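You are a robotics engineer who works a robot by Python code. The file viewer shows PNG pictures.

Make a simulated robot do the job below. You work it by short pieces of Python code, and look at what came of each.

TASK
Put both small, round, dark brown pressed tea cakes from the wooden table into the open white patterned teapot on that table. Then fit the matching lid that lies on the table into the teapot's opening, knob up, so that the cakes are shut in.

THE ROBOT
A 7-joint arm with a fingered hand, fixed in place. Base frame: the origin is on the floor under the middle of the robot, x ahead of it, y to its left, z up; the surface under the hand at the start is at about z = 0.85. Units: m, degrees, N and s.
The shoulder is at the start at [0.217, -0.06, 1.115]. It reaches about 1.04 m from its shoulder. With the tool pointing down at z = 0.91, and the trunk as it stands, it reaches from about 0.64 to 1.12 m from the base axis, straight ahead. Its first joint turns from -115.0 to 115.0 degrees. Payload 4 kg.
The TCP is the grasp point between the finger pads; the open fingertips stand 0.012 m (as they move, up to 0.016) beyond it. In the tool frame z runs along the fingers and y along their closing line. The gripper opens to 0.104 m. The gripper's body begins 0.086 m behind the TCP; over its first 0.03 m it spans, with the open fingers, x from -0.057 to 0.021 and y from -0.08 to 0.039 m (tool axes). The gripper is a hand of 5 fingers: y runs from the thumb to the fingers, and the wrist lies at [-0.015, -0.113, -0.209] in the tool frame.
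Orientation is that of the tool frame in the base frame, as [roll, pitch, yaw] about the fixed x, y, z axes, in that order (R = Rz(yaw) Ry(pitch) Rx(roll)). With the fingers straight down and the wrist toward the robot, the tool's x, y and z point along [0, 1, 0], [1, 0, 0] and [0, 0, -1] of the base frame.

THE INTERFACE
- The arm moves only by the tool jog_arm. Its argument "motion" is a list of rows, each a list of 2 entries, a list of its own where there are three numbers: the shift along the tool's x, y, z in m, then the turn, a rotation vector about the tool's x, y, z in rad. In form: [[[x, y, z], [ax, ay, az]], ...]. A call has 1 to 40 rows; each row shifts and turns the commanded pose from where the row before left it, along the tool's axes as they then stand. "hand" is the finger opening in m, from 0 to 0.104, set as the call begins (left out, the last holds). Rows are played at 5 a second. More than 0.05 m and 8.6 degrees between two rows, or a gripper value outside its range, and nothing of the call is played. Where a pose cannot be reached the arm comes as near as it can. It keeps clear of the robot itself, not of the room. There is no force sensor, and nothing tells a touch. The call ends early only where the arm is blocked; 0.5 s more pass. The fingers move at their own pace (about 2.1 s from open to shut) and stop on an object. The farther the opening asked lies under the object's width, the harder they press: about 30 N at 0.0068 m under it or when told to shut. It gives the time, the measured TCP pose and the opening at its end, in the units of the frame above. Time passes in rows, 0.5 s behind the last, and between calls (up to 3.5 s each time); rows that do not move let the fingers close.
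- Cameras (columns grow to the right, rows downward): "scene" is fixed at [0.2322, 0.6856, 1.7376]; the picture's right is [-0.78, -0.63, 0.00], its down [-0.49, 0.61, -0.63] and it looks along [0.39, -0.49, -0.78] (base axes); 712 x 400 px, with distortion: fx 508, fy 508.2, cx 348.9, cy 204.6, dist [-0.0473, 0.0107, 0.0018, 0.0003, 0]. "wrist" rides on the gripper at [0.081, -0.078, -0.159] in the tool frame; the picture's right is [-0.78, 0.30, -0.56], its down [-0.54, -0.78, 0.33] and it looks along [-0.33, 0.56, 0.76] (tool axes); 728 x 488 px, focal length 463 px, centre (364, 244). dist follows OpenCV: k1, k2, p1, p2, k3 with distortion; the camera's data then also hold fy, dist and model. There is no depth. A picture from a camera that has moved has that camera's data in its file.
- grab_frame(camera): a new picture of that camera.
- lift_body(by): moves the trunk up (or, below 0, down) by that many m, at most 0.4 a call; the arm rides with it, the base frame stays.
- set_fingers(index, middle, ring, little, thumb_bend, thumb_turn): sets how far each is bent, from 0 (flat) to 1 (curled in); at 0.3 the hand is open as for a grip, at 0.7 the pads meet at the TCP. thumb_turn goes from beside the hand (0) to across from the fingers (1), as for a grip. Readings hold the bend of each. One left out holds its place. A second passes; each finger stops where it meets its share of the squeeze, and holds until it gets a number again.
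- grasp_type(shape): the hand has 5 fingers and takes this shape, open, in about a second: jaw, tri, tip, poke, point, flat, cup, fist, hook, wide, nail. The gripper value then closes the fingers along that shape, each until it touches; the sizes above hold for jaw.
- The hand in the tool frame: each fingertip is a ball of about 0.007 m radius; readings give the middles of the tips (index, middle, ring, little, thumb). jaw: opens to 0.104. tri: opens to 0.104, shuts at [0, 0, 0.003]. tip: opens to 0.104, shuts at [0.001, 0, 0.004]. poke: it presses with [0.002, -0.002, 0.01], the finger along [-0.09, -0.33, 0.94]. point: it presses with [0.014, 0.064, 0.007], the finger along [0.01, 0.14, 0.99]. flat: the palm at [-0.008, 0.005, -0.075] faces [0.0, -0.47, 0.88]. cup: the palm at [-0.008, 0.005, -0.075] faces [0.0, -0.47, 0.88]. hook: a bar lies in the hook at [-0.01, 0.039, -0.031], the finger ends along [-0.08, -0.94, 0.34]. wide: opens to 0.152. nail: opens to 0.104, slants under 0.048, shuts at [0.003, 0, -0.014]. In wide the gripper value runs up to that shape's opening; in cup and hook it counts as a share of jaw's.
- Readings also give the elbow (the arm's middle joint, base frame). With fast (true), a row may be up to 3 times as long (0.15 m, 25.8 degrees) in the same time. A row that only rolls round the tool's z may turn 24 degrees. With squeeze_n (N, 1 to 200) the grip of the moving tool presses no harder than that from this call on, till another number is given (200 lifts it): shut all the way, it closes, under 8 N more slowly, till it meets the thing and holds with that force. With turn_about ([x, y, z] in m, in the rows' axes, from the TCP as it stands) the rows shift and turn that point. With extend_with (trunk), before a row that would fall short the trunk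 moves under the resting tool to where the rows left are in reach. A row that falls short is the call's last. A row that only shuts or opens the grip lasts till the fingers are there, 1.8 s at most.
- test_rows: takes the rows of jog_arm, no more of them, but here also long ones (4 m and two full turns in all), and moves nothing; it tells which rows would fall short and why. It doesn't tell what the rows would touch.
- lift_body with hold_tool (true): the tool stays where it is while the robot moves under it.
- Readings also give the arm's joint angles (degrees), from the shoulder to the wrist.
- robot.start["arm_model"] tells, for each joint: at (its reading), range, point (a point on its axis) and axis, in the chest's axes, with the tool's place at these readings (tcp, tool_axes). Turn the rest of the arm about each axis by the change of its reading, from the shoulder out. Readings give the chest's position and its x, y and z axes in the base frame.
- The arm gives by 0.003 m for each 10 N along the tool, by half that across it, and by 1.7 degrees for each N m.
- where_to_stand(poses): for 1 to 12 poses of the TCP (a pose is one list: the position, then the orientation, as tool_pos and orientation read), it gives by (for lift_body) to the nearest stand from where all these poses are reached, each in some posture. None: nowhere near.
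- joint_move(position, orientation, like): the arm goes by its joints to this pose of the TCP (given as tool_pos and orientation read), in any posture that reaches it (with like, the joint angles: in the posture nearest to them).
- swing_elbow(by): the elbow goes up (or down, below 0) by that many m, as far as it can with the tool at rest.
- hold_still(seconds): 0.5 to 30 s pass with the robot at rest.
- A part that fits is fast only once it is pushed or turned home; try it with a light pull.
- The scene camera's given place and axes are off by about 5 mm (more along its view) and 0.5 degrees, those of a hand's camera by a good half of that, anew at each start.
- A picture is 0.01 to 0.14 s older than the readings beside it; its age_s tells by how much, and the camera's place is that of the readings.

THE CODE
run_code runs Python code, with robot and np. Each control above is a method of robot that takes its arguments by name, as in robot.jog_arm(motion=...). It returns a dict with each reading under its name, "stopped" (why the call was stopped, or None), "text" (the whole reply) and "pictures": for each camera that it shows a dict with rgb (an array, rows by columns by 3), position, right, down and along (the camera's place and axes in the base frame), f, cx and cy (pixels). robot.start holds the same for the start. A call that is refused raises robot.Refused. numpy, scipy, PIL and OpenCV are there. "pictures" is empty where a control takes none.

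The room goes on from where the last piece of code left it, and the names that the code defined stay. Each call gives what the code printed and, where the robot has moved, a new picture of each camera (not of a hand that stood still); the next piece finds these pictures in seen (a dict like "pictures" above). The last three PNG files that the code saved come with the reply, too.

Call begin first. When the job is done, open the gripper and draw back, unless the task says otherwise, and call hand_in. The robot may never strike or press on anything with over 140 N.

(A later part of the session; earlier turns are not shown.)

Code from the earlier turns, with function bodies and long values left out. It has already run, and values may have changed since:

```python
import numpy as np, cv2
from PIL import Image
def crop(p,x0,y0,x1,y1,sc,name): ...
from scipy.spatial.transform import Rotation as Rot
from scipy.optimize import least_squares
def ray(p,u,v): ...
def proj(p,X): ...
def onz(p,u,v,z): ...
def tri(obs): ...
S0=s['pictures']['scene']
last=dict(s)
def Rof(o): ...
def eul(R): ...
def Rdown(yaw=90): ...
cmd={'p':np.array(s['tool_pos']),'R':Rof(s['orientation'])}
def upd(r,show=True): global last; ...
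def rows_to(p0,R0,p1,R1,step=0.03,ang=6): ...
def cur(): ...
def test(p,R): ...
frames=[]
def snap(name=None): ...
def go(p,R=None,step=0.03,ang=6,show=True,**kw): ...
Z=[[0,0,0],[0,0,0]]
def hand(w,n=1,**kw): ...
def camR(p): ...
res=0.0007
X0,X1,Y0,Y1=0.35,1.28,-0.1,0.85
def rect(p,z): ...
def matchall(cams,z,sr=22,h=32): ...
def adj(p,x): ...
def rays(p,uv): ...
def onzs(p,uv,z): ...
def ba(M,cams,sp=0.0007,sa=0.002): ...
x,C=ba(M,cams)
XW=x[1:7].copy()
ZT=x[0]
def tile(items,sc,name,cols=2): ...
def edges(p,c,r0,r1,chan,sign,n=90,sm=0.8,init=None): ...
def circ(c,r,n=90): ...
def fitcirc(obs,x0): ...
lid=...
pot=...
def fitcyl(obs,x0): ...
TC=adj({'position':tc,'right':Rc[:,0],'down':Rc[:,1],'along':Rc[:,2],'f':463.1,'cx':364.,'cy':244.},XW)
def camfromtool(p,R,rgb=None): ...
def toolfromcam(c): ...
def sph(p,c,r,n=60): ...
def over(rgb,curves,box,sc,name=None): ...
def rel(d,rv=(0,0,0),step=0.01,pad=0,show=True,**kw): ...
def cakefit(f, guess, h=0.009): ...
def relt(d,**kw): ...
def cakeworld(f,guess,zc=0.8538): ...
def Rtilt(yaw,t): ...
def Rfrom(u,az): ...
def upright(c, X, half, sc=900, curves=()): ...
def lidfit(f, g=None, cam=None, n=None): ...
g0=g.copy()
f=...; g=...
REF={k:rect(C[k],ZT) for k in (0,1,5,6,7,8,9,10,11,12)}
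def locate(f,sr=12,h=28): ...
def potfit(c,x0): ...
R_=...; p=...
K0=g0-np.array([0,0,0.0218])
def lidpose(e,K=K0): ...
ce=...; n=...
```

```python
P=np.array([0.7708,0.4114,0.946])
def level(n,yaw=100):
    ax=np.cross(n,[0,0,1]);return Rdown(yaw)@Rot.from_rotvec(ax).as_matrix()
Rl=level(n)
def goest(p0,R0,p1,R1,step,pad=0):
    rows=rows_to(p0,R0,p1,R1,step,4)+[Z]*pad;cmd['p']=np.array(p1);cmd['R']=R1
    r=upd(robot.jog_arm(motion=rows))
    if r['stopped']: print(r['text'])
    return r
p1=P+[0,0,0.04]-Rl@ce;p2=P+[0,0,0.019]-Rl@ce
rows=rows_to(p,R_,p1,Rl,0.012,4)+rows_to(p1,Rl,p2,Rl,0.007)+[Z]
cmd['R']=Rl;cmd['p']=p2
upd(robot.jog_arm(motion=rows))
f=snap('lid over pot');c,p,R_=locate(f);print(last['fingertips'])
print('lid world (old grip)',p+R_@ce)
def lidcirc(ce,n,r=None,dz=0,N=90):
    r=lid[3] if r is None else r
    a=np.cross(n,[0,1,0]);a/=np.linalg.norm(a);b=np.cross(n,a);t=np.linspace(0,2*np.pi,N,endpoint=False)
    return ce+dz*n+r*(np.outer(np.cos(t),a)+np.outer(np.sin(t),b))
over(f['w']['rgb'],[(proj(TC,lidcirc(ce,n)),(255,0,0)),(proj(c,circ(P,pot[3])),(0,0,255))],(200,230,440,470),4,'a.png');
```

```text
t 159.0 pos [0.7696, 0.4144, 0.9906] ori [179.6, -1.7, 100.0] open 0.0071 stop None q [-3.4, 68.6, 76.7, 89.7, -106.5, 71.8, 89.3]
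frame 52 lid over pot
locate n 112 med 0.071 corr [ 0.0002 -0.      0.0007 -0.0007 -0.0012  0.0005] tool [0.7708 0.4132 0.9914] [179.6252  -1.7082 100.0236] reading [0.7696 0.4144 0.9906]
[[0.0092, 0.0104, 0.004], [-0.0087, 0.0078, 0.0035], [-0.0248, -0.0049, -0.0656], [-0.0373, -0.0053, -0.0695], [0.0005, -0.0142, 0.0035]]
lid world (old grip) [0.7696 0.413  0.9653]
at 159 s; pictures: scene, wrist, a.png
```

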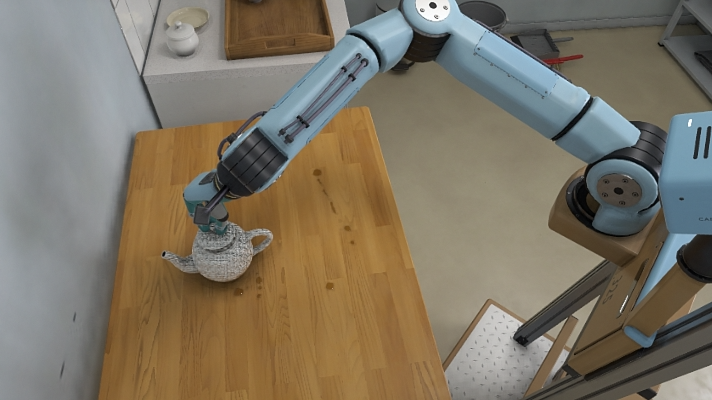

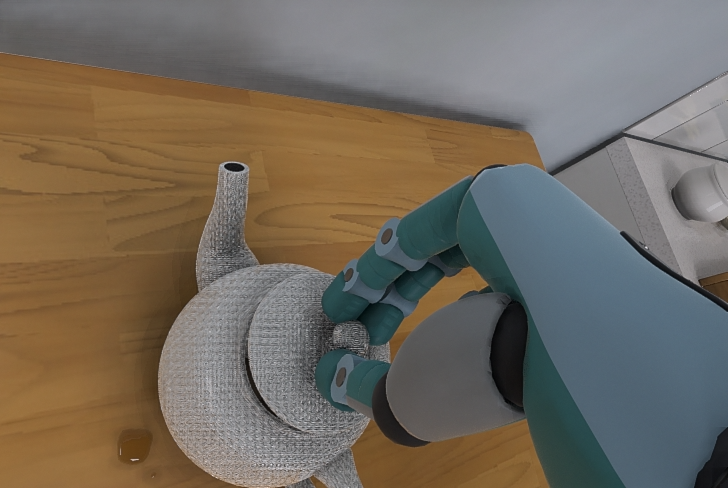

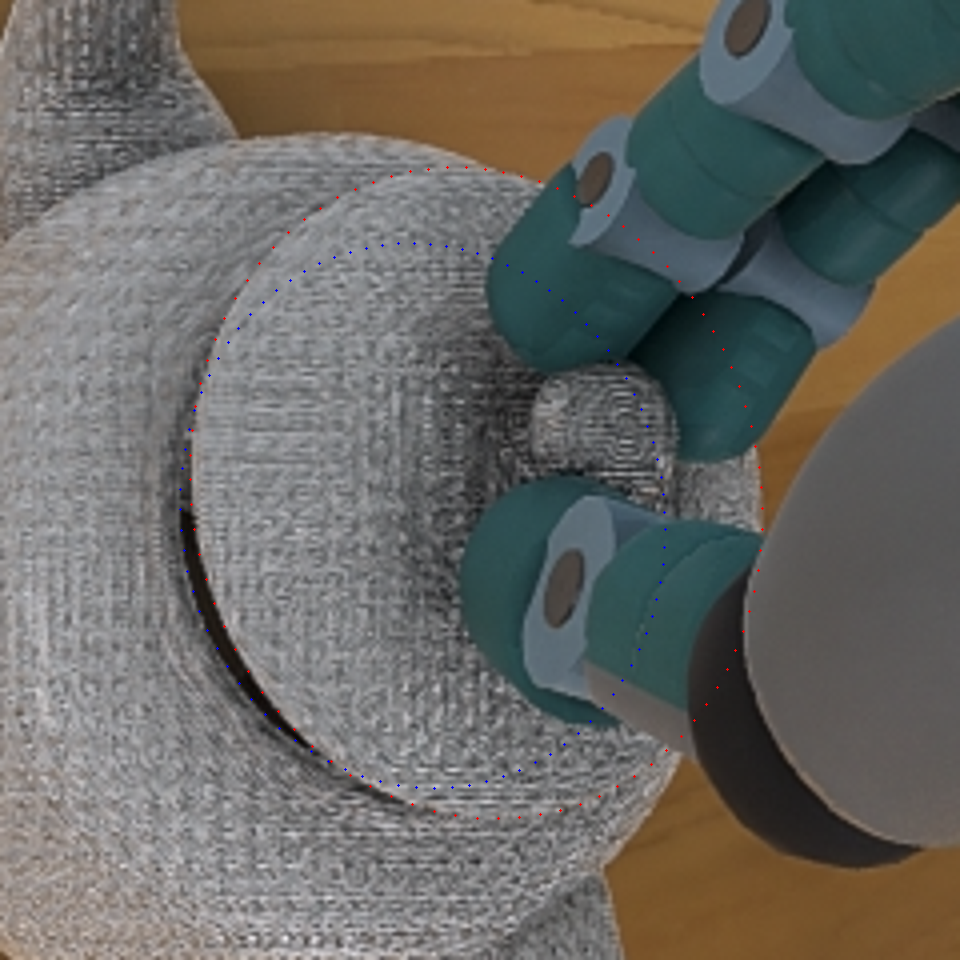

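```python
def step(d,stepl=0.003):
    global c,p,R_,f
    rel(np.array(d),step=stepl,pad=1)
    f=snap();c,p,R_=locate(f);print(last['fingertips'],last['opening']);L=p+R_@ce
    print('lid world (old grip)',L,'off',L-P)
    over(f['w']['rgb'],[(proj(TC,lidcirc(ce,n)),(255,0,0)),(proj(c,circ(P,pot[3])),(0,0,255))],(200,230,440,470),4,'a.png');return L
L=step([0.0012,-0.0016,-0.007])
```

```text
t 160.1 pos [0.7721, 0.4114, 0.9843] ori [179.6, -1.7, 100.0] open 0.0077 stop None q [-3.0, 69.0, 76.9, 90.1, -107.0, 71.9, 89.4]
frame 53 None
locate n 101 med 0.053 corr [ 0.0008  0.0003  0.0003 -0.0011 -0.0011  0.0006] tool [0.7724 0.4102 0.9853] [179.6005  -1.7645 100.0264] reading [0.7721 0.4114 0.9843]
[[0.0092, 0.0104, 0.004], [-0.0087, 0.0078, 0.0035], [-0.0248, -0.0049, -0.0656], [-0.0373, -0.0053, -0.0695], [0.0003, -0.0132, 0.0031]] 0.0077
lid world (old grip) [0.7712 0.41   0.9593] off [ 0.0004 -0.0014  0.0133]
at 160 s; pictures: scene, wrist, a.png
```

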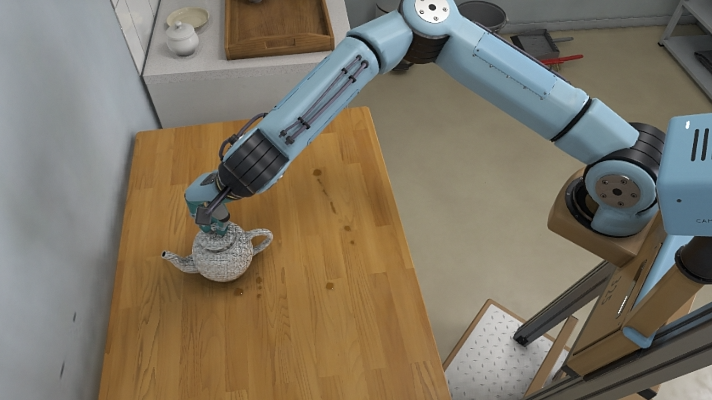

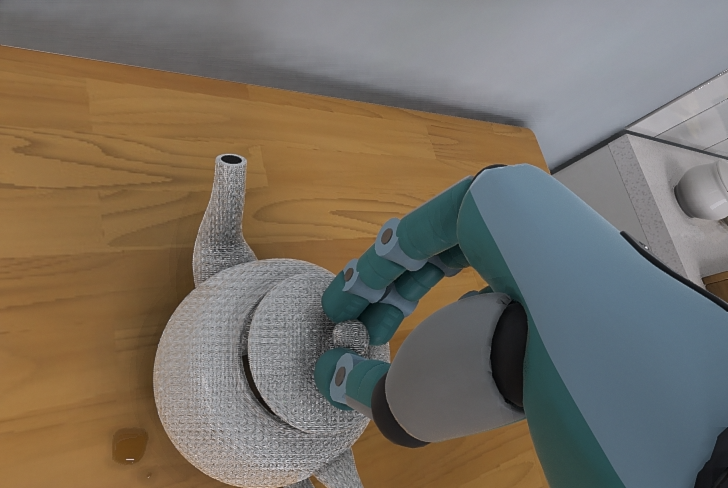

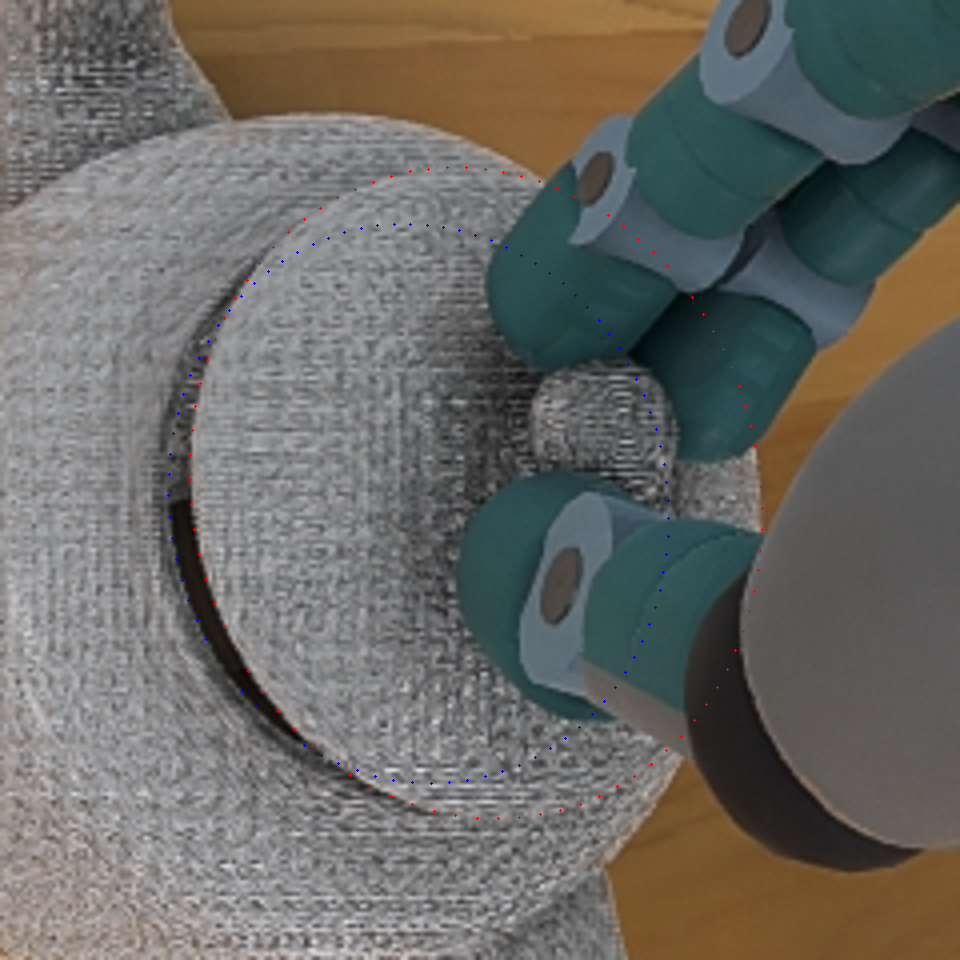

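```python
def arcfit(c):
    # visible arc of the pot's inner edge (left side only)
    Q=circ(P,pot[3],360);uv=proj(c,Q);lc=proj(TC,lidcirc(ce,n,N=180)).astype(np.float32)
    vis=np.array([cv2.pointPolygonTest(lc,(float(u),float(v)),True)<-1.0 for u,v in uv])
    if vis.sum()<20: print('arc hidden');return
    e=edges(c,proj(c,P)[0],-2,5,'g',1,sm=0.9,init=uv,n=360)[vis]
    W_=onzs(c,e,P[2])[:,:2]-P[:2];r=np.linalg.norm(W_,axis=1)-pot[3];a=np.degrees(np.arctan2(W_[:,1],W_[:,0]))%360
    for k in np.array_split(np.argsort(a),5): print('  az',a[k].mean().round(),'dr mm',(np.median(r[k])*1000).round(2))
arcfit(c)
L=step([-0.0005,0.0013,-0.003]);arcfit(c)
```

```text
az 103.0 dr mm 1.93
  az 121.0 dr mm 1.68
  az 139.0 dr mm -0.07
  az 157.0 dr mm 0.86
  az 176.0 dr mm 1.62
t 160.7 pos [0.7722, 0.4108, 0.9815] ori [179.6, -1.7, 100.0] open 0.0077 stop None q [-3.1, 69.2, 76.7, 90.2, -107.2, 71.7, 89.6]
frame 54 None
locate n 98 med 0.053 corr [ 0.0008  0.0006  0.0004 -0.0017 -0.0003  0.0001] tool [0.7722 0.4109 0.9829] [179.6688  -1.6782 100.0124] reading [0.7722 0.4108 0.9815]
[[0.0092, 0.0104, 0.004], [-0.0087, 0.0078, 0.0035], [-0.0248, -0.0049, -0.0656], [-0.0373, -0.0053, -0.0695], [0.0013, -0.0137, 0.0024]] 0.0077
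lid world (old grip) [0.7709 0.4107 0.9569] off [ 0.0001 -0.0007  0.0109]
  az 121.0 dr mm 1.87
  az 132.0 dr mm 0.09
  az 142.0 dr mm 1.6
  az 152.0 dr mm 1.66
  az 162.0 dr mm 1.33
at 161 s; pictures: scene, wrist, a.png
```

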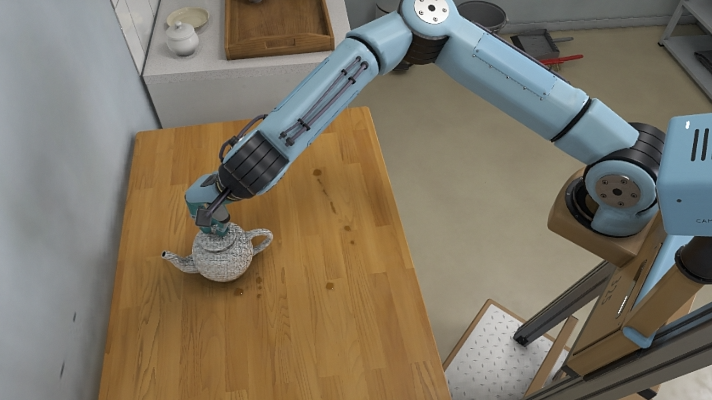

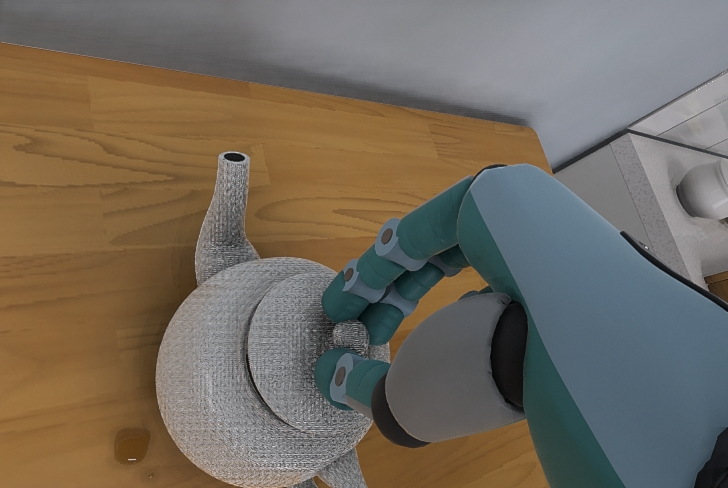

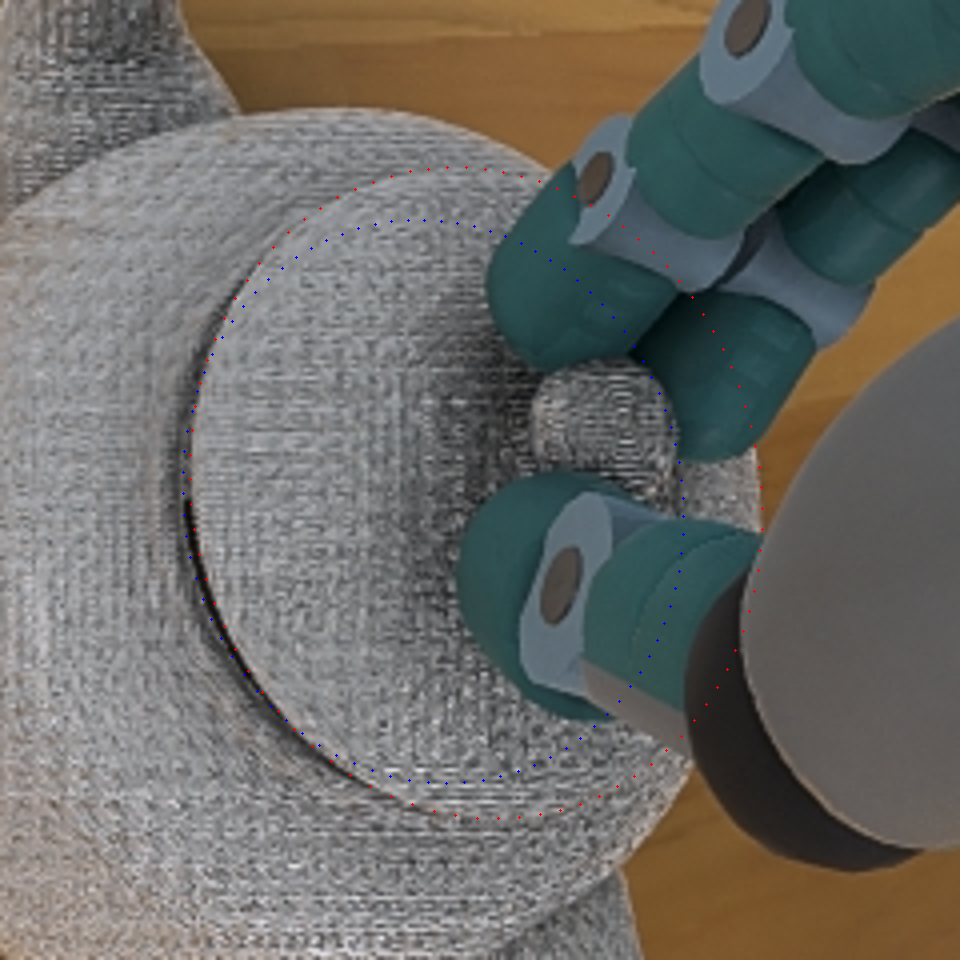

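```python
L=step([-0.0001,0.0005,-0.006],0.002)
```

```text
t 162.0 pos [0.7727, 0.4123, 0.9757] ori [179.6, -1.7, 100.0] open 0.0072 stop None q [-3.4, 69.6, 76.1, 90.0, -107.6, 71.4, 90.0]
frame 55 None
locate n 104 med 0.063 corr [ 0.0009 -0.0006  0.0006 -0.0016 -0.0011  0.001 ] tool [0.7725 0.4123 0.9763] [179.6908  -1.7344 100.0458] reading [0.7727 0.4123 0.9757]
[[0.0092, 0.0104, 0.004], [-0.0087, 0.0078, 0.0035], [-0.0248, -0.0049, -0.0656], [-0.0373, -0.0053, -0.0695], [0.0004, -0.0146, 0.0031]] 0.0072
lid world (old grip) [0.7712 0.4121 0.9503] off [0.0004 0.0007 0.0043]
at 162 s; pictures: scene, wrist, a.png
```

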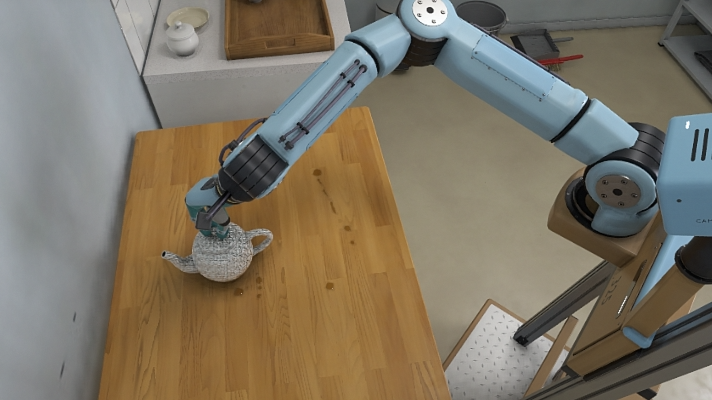

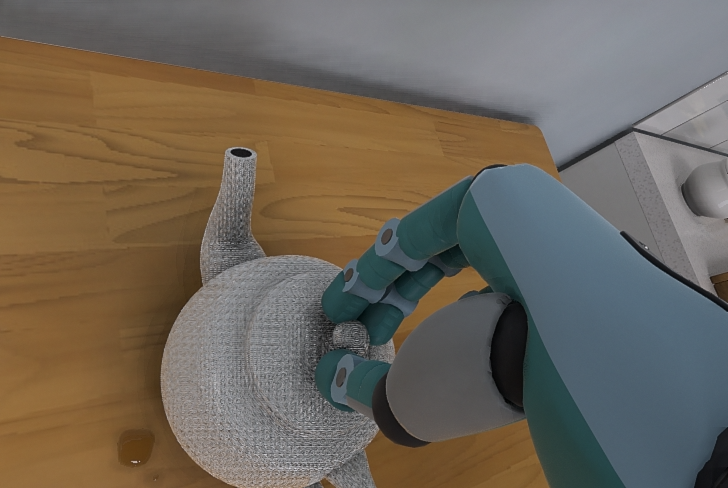

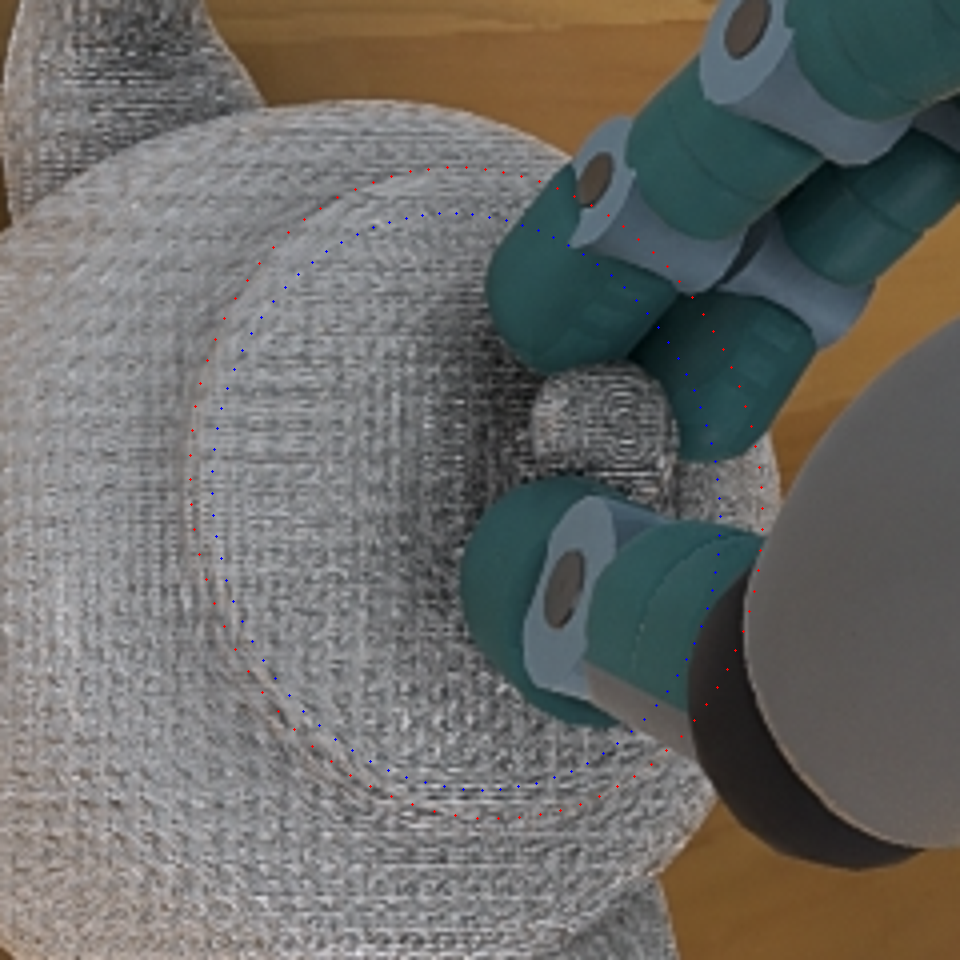

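```python
def shift(fa,fb,box):
    x0,y0,x1,y1=box
    a=cv2.GaussianBlur(cv2.cvtColor(fa['w']['rgb'],cv2.COLOR_RGB2GRAY).astype(np.float32),(0,0),0.8);b=cv2.GaussianBlur(cv2.cvtColor(fb['w']['rgb'],cv2.COLOR_RGB2GRAY).astype(np.float32),(0,0),0.8)
    cc=cv2.matchTemplate(b[y0-6:y1+6,x0-6:x1+6],a[y0:y1,x0:x1],cv2.TM_CCOEFF_NORMED);j,i=np.unravel_index(cc.argmax(),cc.shape)
    i=min(max(i,1),11);j=min(max(j,1),11)
    return np.round([i-6+(cc[j,i+1]-cc[j,i-1])/2/(2*cc[j,i]-cc[j,i+1]-cc[j,i-1]),j-6+(cc[j+1,i]-cc[j-1,i])/2/(2*cc[j,i]-cc[j+1,i]-cc[j-1,i]),cc[j,i]],2)
fr=frames[54];ims=[]
print('lid tex',shift(fr,f,(262,330,305,385)),'knob',shift(fr,f,(330,318,370,345)))
for i in range(2):
    L=step([0,-0.0002,-0.0015]);print('lid tex',shift(fr,f,(262,330,305,385)),'knob',shift(fr,f,(330,318,370,345)))
    ims.append(over(f['w']['rgb'],[],(200,230,440,470),3))
Image.fromarray(np.hstack(ims)).save('b.png')
```

```text
lid tex [ 0.07 -0.01  0.92] knob [0.07 0.33 0.97]
t 162.8 pos [0.7715, 0.4116, 0.9751] ori [179.5, -1.7, 100.0] open 0.0072 stop None q [-3.4, 69.5, 76.0, 90.2, -107.7, 71.3, 90.2]
frame 56 None
locate n 94 med 0.051 corr [ 0.0002  0.0001  0.0005 -0.0006  0.0004  0.0006] tool [0.7719 0.412  0.9756] [179.6497  -1.7297 100.0337] reading [0.7715 0.4116 0.9751]
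[[0.0092, 0.0104, 0.004], [-0.0087, 0.0078, 0.0035], [-0.0248, -0.0049, -0.0656], [-0.0373, -0.0053, -0.0695], [0.0004, -0.0146, 0.0031]] 0.0072
lid world (old grip) [0.7706 0.4118 0.9496] off [-0.0002  0.0004  0.0036]
lid tex [ 0.09 -0.02  0.91] knob [0.15 0.39 0.96]
t 163.4 pos [0.7711, 0.4124, 0.9739] ori [179.5, -1.7, 100.0] open 0.0072 stop None q [-3.5, 69.6, 75.9, 90.2, -107.8, 71.2, 90.2]
frame 57 None
locate n 97 med 0.039 corr [ 0.0002 -0.0006  0.0002  0.0006 -0.0011  0.0002] tool [0.772  0.4125 0.9747] [179.5355  -1.7805 100.0514] reading [0.7711 0.4124 0.9739]
[[0.0092, 0.0104, 0.004], [-0.0087, 0.0078, 0.0035], [-0.0248, -0.0049, -0.0656], [-0.0373, -0.0053, -0.0695], [0.0004, -0.0146, 0.0031]] 0.0072
lid world (old grip) [0.7709 0.4123 0.9487] off [0.0001 0.0009 0.0027]
lid tex [ 0.13 -0.07  0.91] knob [0.58 0.23 0.95]
at 163 s; pictures: scene, wrist, a.png, b.png
```

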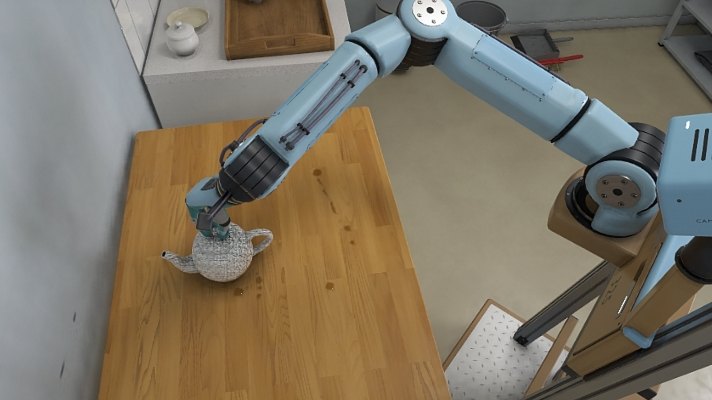

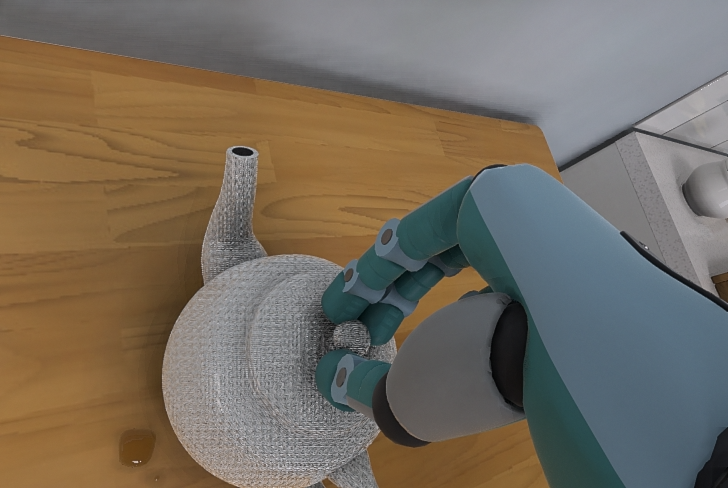

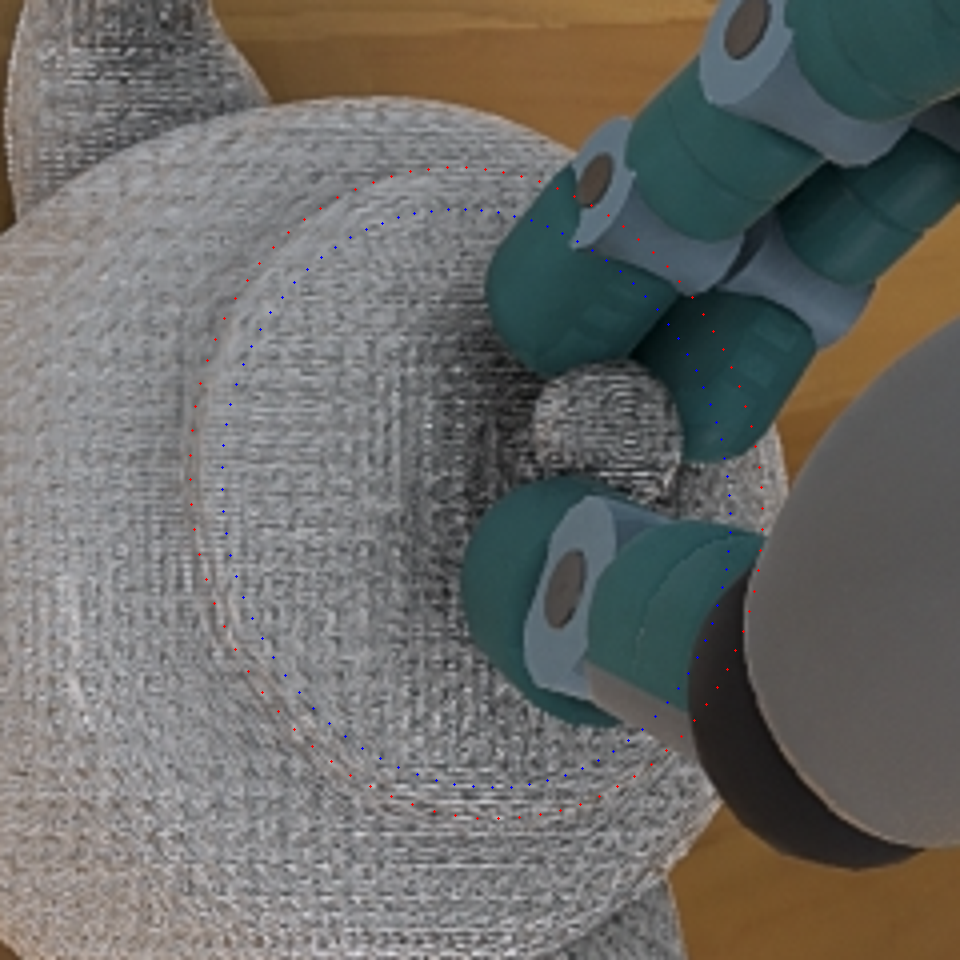

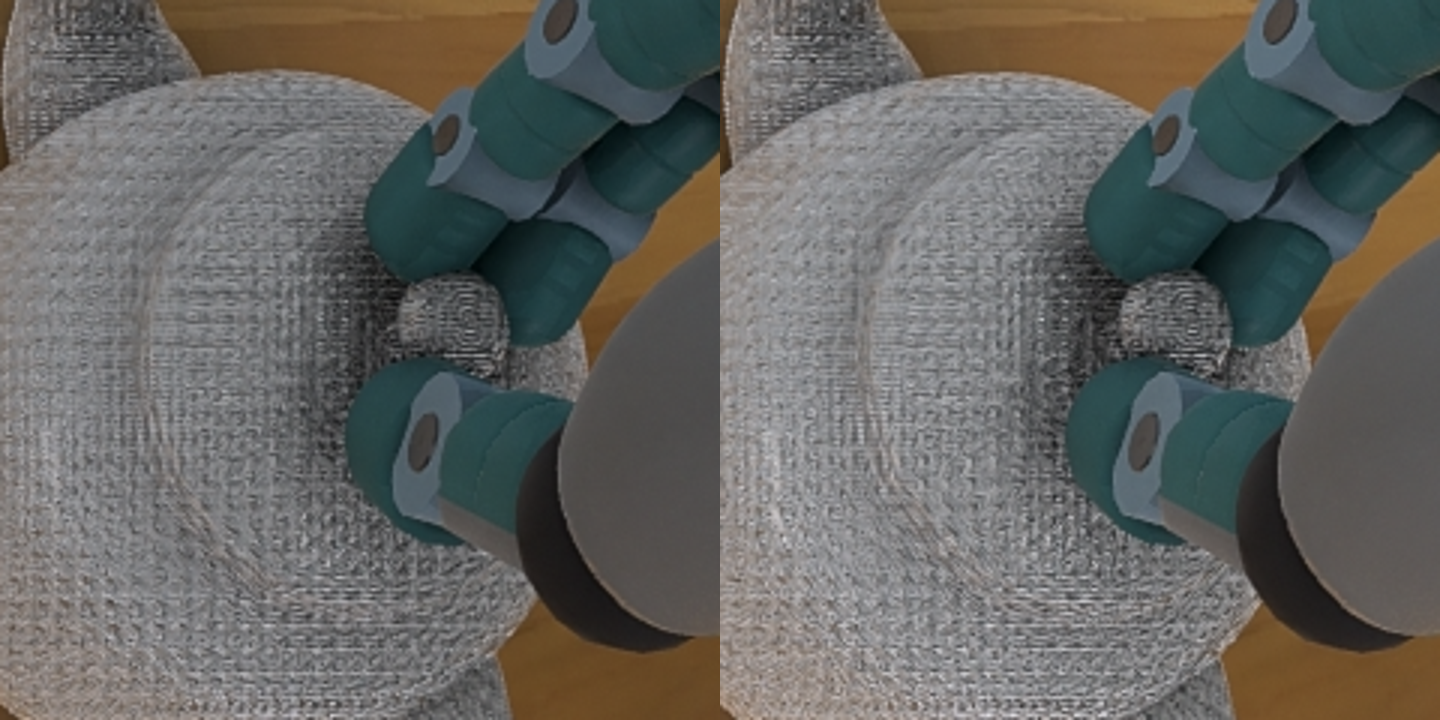

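```python
L=step([0,-0.0003,-0.001]);print('lid tex',shift(fr,f,(262,330,305,385)),'knob',shift(fr,f,(330,318,370,345)))
a=over(f['w']['rgb'],[],(200,230,440,470),3)
hand(0.034,5)
f=snap();b=over(f['w']['rgb'],[],(200,230,440,470),3)
Image.fromarray(np.hstack([a,b])).save('a.png')
rel([0,0,0.05],step=0.008,pad=1)
fA=snap('after')
```

```text
t 164.1 pos [0.7723, 0.4127, 0.9722] ori [179.5, -1.8, 100.1] open 0.0087 stop None q [-3.4, 69.6, 75.9, 90.1, -107.8, 71.1, 90.2]
frame 58 None
locate n 111 med 0.073 corr [ 0.0006 -0.0008 -0.0002  0.0004 -0.0005  0.0011] tool [0.7725 0.412  0.9741] [179.5063  -1.7883 100.0527] reading [0.7723 0.4127 0.9722]
[[0.0092, 0.0104, 0.004], [-0.0086, 0.0089, 0.0027], [-0.0248, -0.0049, -0.0656], [-0.0373, -0.0053, -0.0695], [0.0004, -0.0146, 0.0031]] 0.0087
lid world (old grip) [0.7714 0.4118 0.9481] off [0.0006 0.0004 0.0021]
lid tex [ 0.1  -0.08  0.9 ] knob [0.9  0.18 0.95]
open 0.0349 tri bend [0.57, 0.57, 0.95, 0.97, 0.56, 1.0] tips [[0.0089, 0.0238, 0.004], [-0.0074, 0.0233, 0.0038], [-0.0246, -0.007, -0.0556], [-0.0354, -0.0086, -0.0626], [-0.0006, -0.0249, 0.0036]] None
frame 59 None
t 168.1 pos [0.7722, 0.4119, 1.0207] ori [179.5, -1.8, 100.1] open 0.0349 stop None q [-2.9, 66.5, 78.5, 88.9, -103.9, 72.9, 87.0]
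frame 60 after
at 168 s; pictures: scene, wrist, a.png
```

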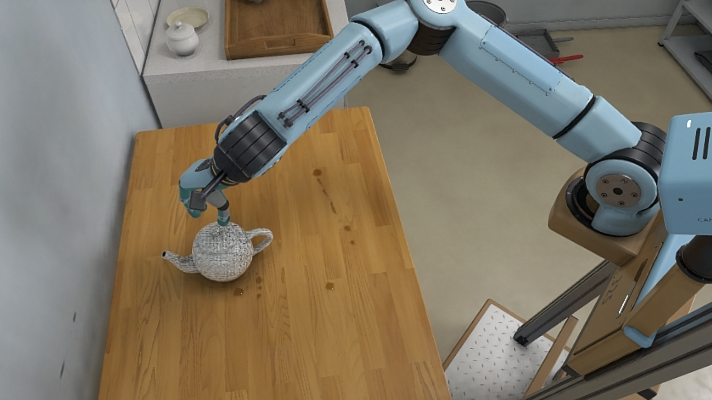

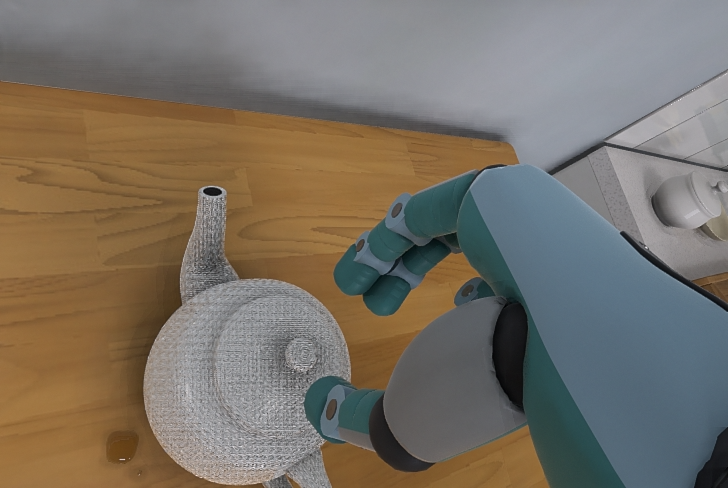

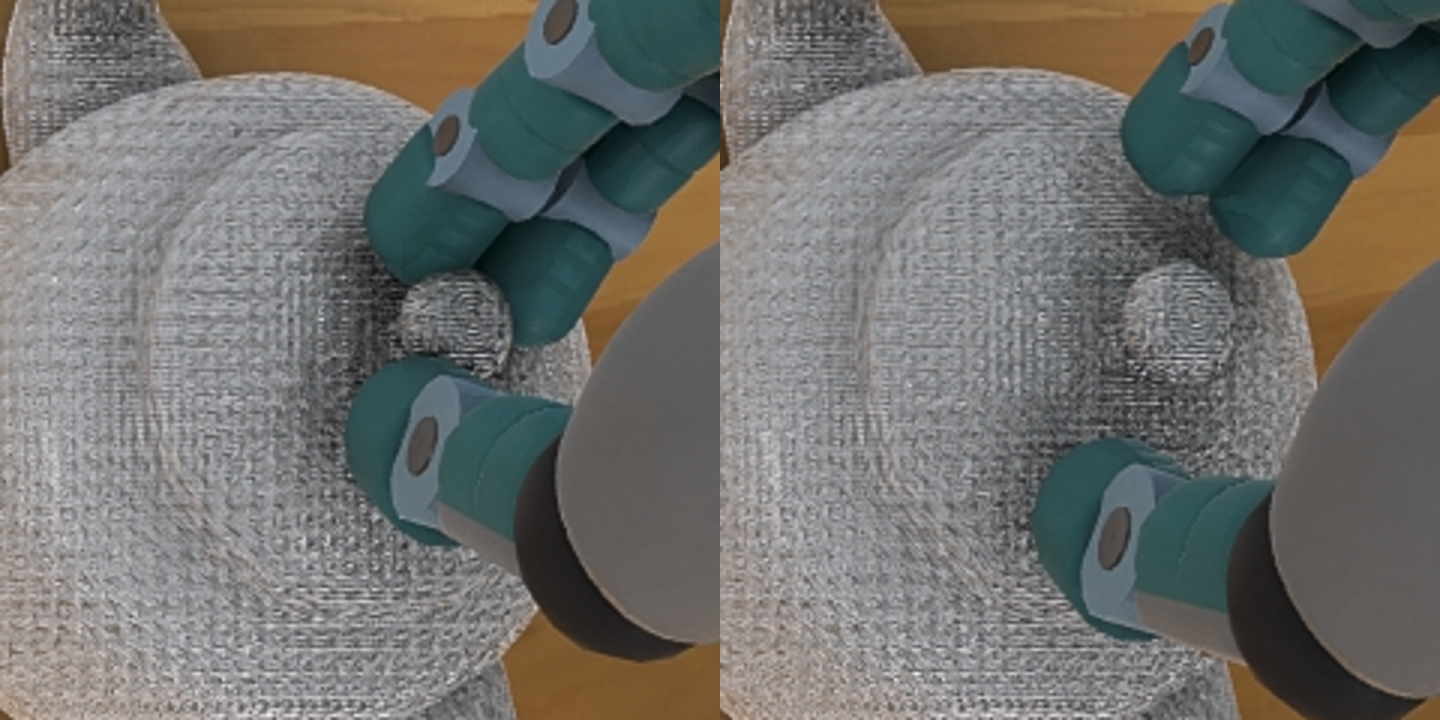

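```python
views=[]
for dirn,da in ((0,-8),(75,-8)):
    R=Rfrom([-0.32,0.30,-0.9],dirn+da);a=np.radians(dirn)
    cp=np.array([P[0]-0.34*np.cos(a),P[1]-0.34*np.sin(a),1.04]);p=cp-R@TC['position'];c=camfromtool(p,R)
    print(eul(R),'tcp',p,'dist to pot',np.linalg.norm((p-P)[:2]),'cam',cp,'uv',proj(c,P),'wrist',p+R@[-0.015,-0.113,-0.209]);views.append((p,R))
    test(p+[0,0,0.08],R)
```

```text
[161.5651  18.6397 114.6892] tcp [0.5909 0.3561 0.9464] dist to pot 0.1882130032334348 cam [0.4308 0.4114 1.04  ] uv [[402.8955 158.4075]] wrist [0.4177 0.318  1.1052]
every row is in reach
fingertips at the last pose, as now bent (base frame): [[0.608, 0.375, 1.027], [0.615, 0.361, 1.033], [0.571, 0.34, 1.083], [0.572, 0.331, 1.091], [0.571, 0.344, 1.016]]
[ 161.5651   18.6397 -170.3108] tcp [0.7776 0.2233 0.9464] dist to pot 0.18821300323343473 cam [0.6828 0.083  1.04  ] uv [[402.8955 158.4075]] wrist [0.7696 0.0461 1.1052]
every row is in reach
fingertips at the last pose, as now bent (base frame): [[0.763, 0.245, 1.028], [0.779, 0.248, 1.033], [0.788, 0.2, 1.083], [0.797, 0.199, 1.092], [0.784, 0.201, 1.017]]
at 168 s; pictures: scene, wrist
```

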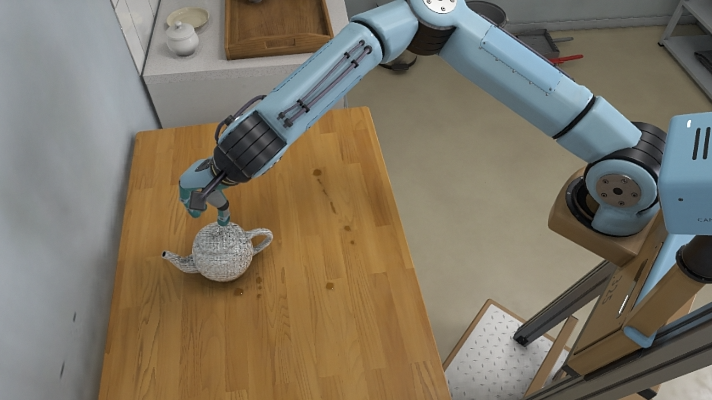

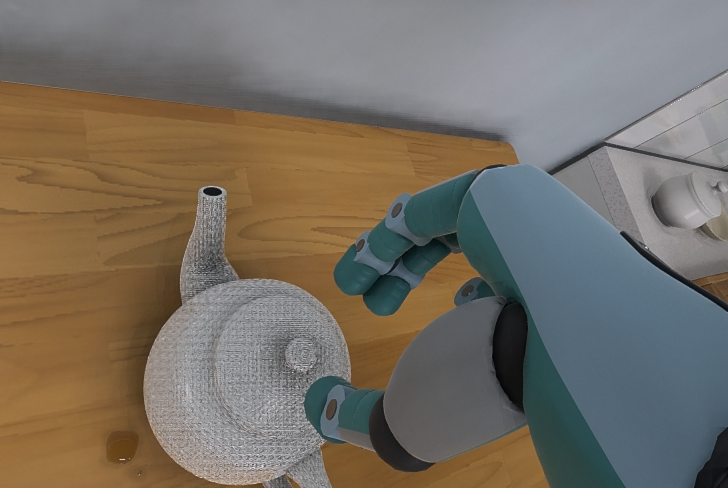

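```python
ims=[];VC=[]
rel([0,0,0.03])
for dirn,da in ((0,-15),(65,-15)):
    R=Rfrom([-0.32,0.30,-0.9],dirn+da);a=np.radians(dirn)
    cp=np.array([P[0]-0.33*np.cos(a),P[1]-0.33*np.sin(a),1.02]);p=cp-R@TC['position']
    go([p[0],p[1],1.04],R);go(p,R,step=0.02)
    f=snap('check');c=adj(f['w'],XW);VC.append(c)
    ims.append(upright(c,P+[0,0,0.005],0.06,750,[(circ(P+[0,0,0.003],lid[3],40),(255,0,0)),(np.array([[P[0],P[1],z] for z in np.arange(0.945,0.981,0.005)]),(0,0,255))]))
    rel([0,0,1.04-p[2]],step=0.03)
Image.fromarray(np.hstack(ims)).save('a.png')
```

```text
t 169.3 pos [0.772, 0.4122, 1.0519] ori [179.5, -1.8, 100.1] open 0.0349 stop None q [-2.7, 64.6, 80.4, 87.3, -101.4, 74.3, 84.5]
t 171.4 pos [0.5935, 0.3369, 1.0407] ori [161.6, 18.6, 107.6] open 0.0349 stop None q [-5.8, 51.1, 77.1, 125.8, -112.1, 91.4, 105.9]
t 173.1 pos [0.5928, 0.337, 0.9252] ori [161.7, 18.7, 107.5] open 0.0349 stop None q [-12.8, 61.6, 64.2, 127.2, -123.3, 94.0, 116.2]
frame 61 check
elev 11.727863692271995 mm/px 0.16
t 174.5 pos [0.5935, 0.3379, 1.0373] ori [161.8, 18.7, 107.5] open 0.0349 stop None q [-6.0, 50.9, 76.7, 125.9, -112.0, 91.1, 106.2]
t 177.2 pos [0.7625, 0.2166, 1.0436] ori [161.3, 18.8, 173.0] open 0.0349 stop None q [33.9, 46.7, 64.5, 114.0, -135.1, -10.7, 52.8]
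t 179.0 pos [0.7626, 0.2192, 0.9248] ori [161.4, 18.8, 172.3] open 0.0349 stop None q [33.5, 66.4, 65.2, 115.1, -137.8, 2.5, 40.3]
frame 62 check
elev 11.317114103720497 mm/px 0.16
t 180.8 pos [0.7632, 0.2203, 1.037] ori [161.4, 18.8, 172.3] open 0.0349 stop None q [33.0, 46.8, 63.6, 114.1, -130.3, -10.0, 48.5]
at 181 s; pictures: scene, wrist, a.png
```

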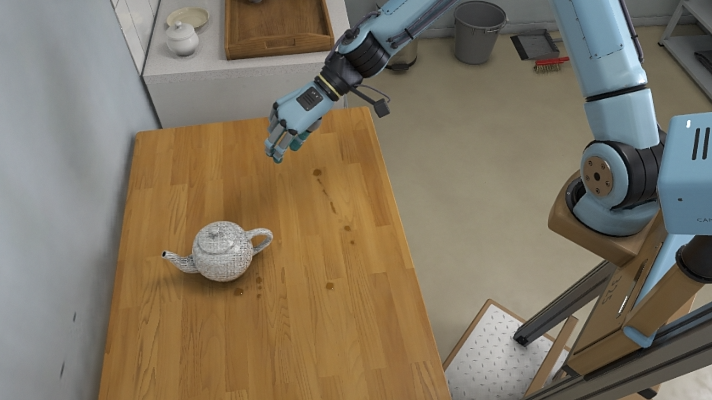

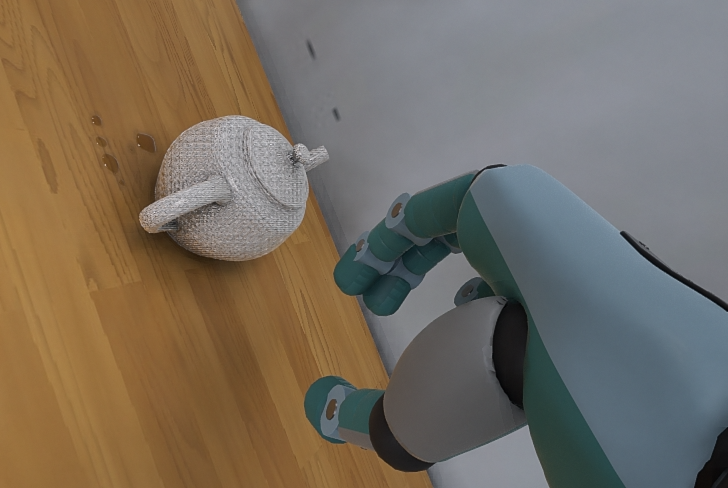

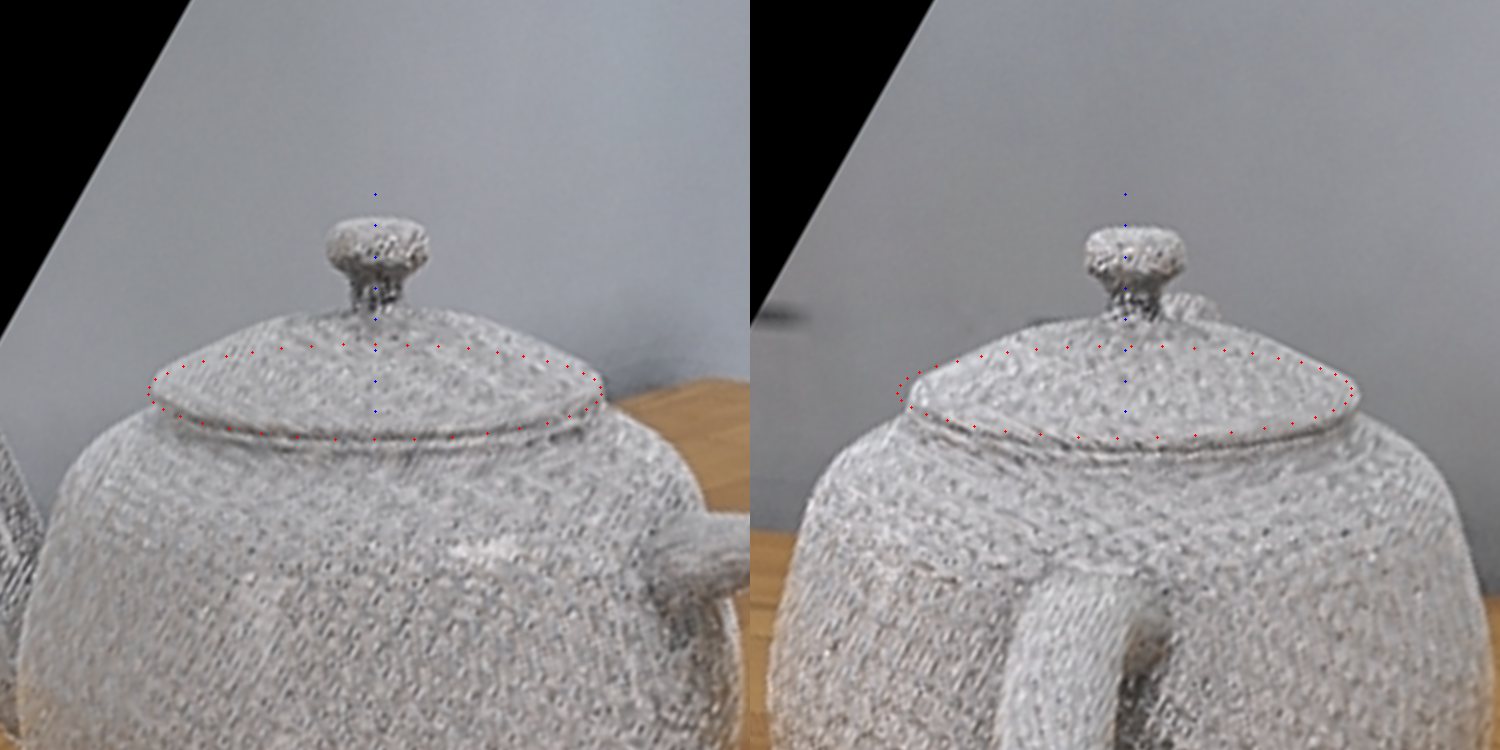

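```python
go([0.62,0.2,1.15],Rdown(110))
upd(robot.grasp_type(shape='jaw'),False);hand(0.104,2)
upd(robot.hold_still(seconds=2))
f=snap('end')
Image.fromarray(np.hstack([over(S0['rgb'],[],(140,140,400,380),2.7),over(f['s']['rgb'],[],(140,140,400,380),2.7)])).save('a.png')
```

```text
t 183.7 pos [0.6186, 0.2009, 1.152] ori [-179.8, 0.5, 110.2] open 0.0349 stop None q [55.6, 12.1, 98.4, 125.4, -52.7, 30.2, 59.4]
open 0.1027 jaw bend [0.32, 0.3, 0.3, 0.31, 0.3, 0.97] tips [[0.0064, 0.0549, 0.0044], [-0.0108, 0.0585, 0.0037], [-0.0274, 0.0604, 0.0002], [-0.0423, 0.0577, -0.0185], [-0.0008, -0.0597, 0.0022]] None
t 187.4 pos [0.6187, 0.2009, 1.152] ori [-179.7, 0.6, 110.3] open 0.1027 stop None q [55.3, 12.2, 98.2, 125.3, -52.6, 30.3, 59.2]
frame 63 end
at 187 s; pictures: scene, wrist, a.png
```

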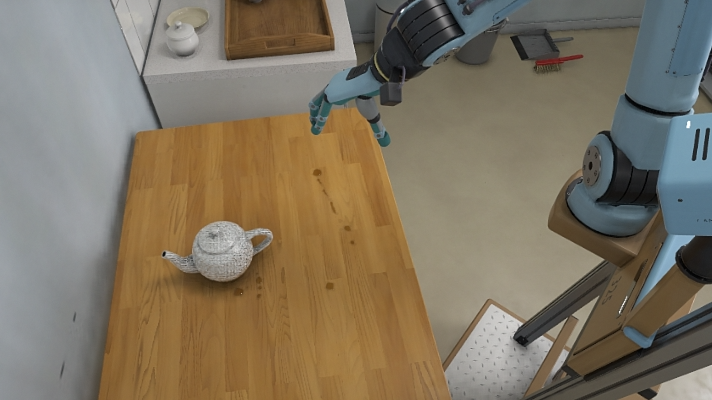

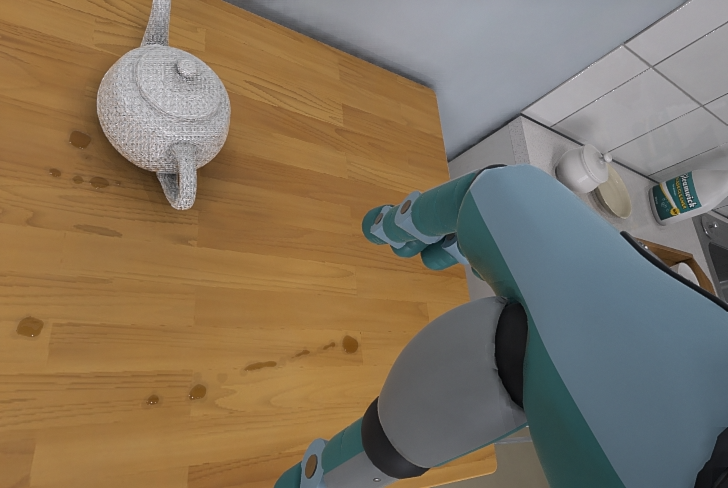

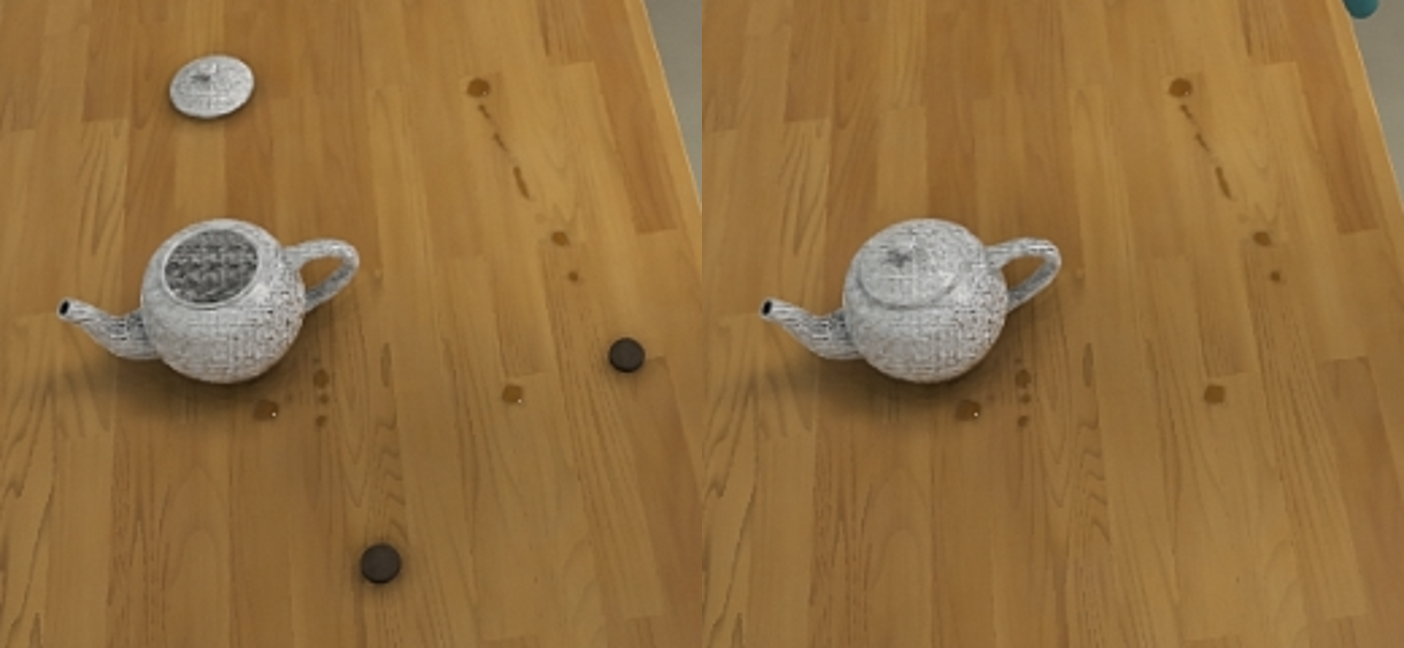

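Request:
hand_in()

```text
Handed in.
```

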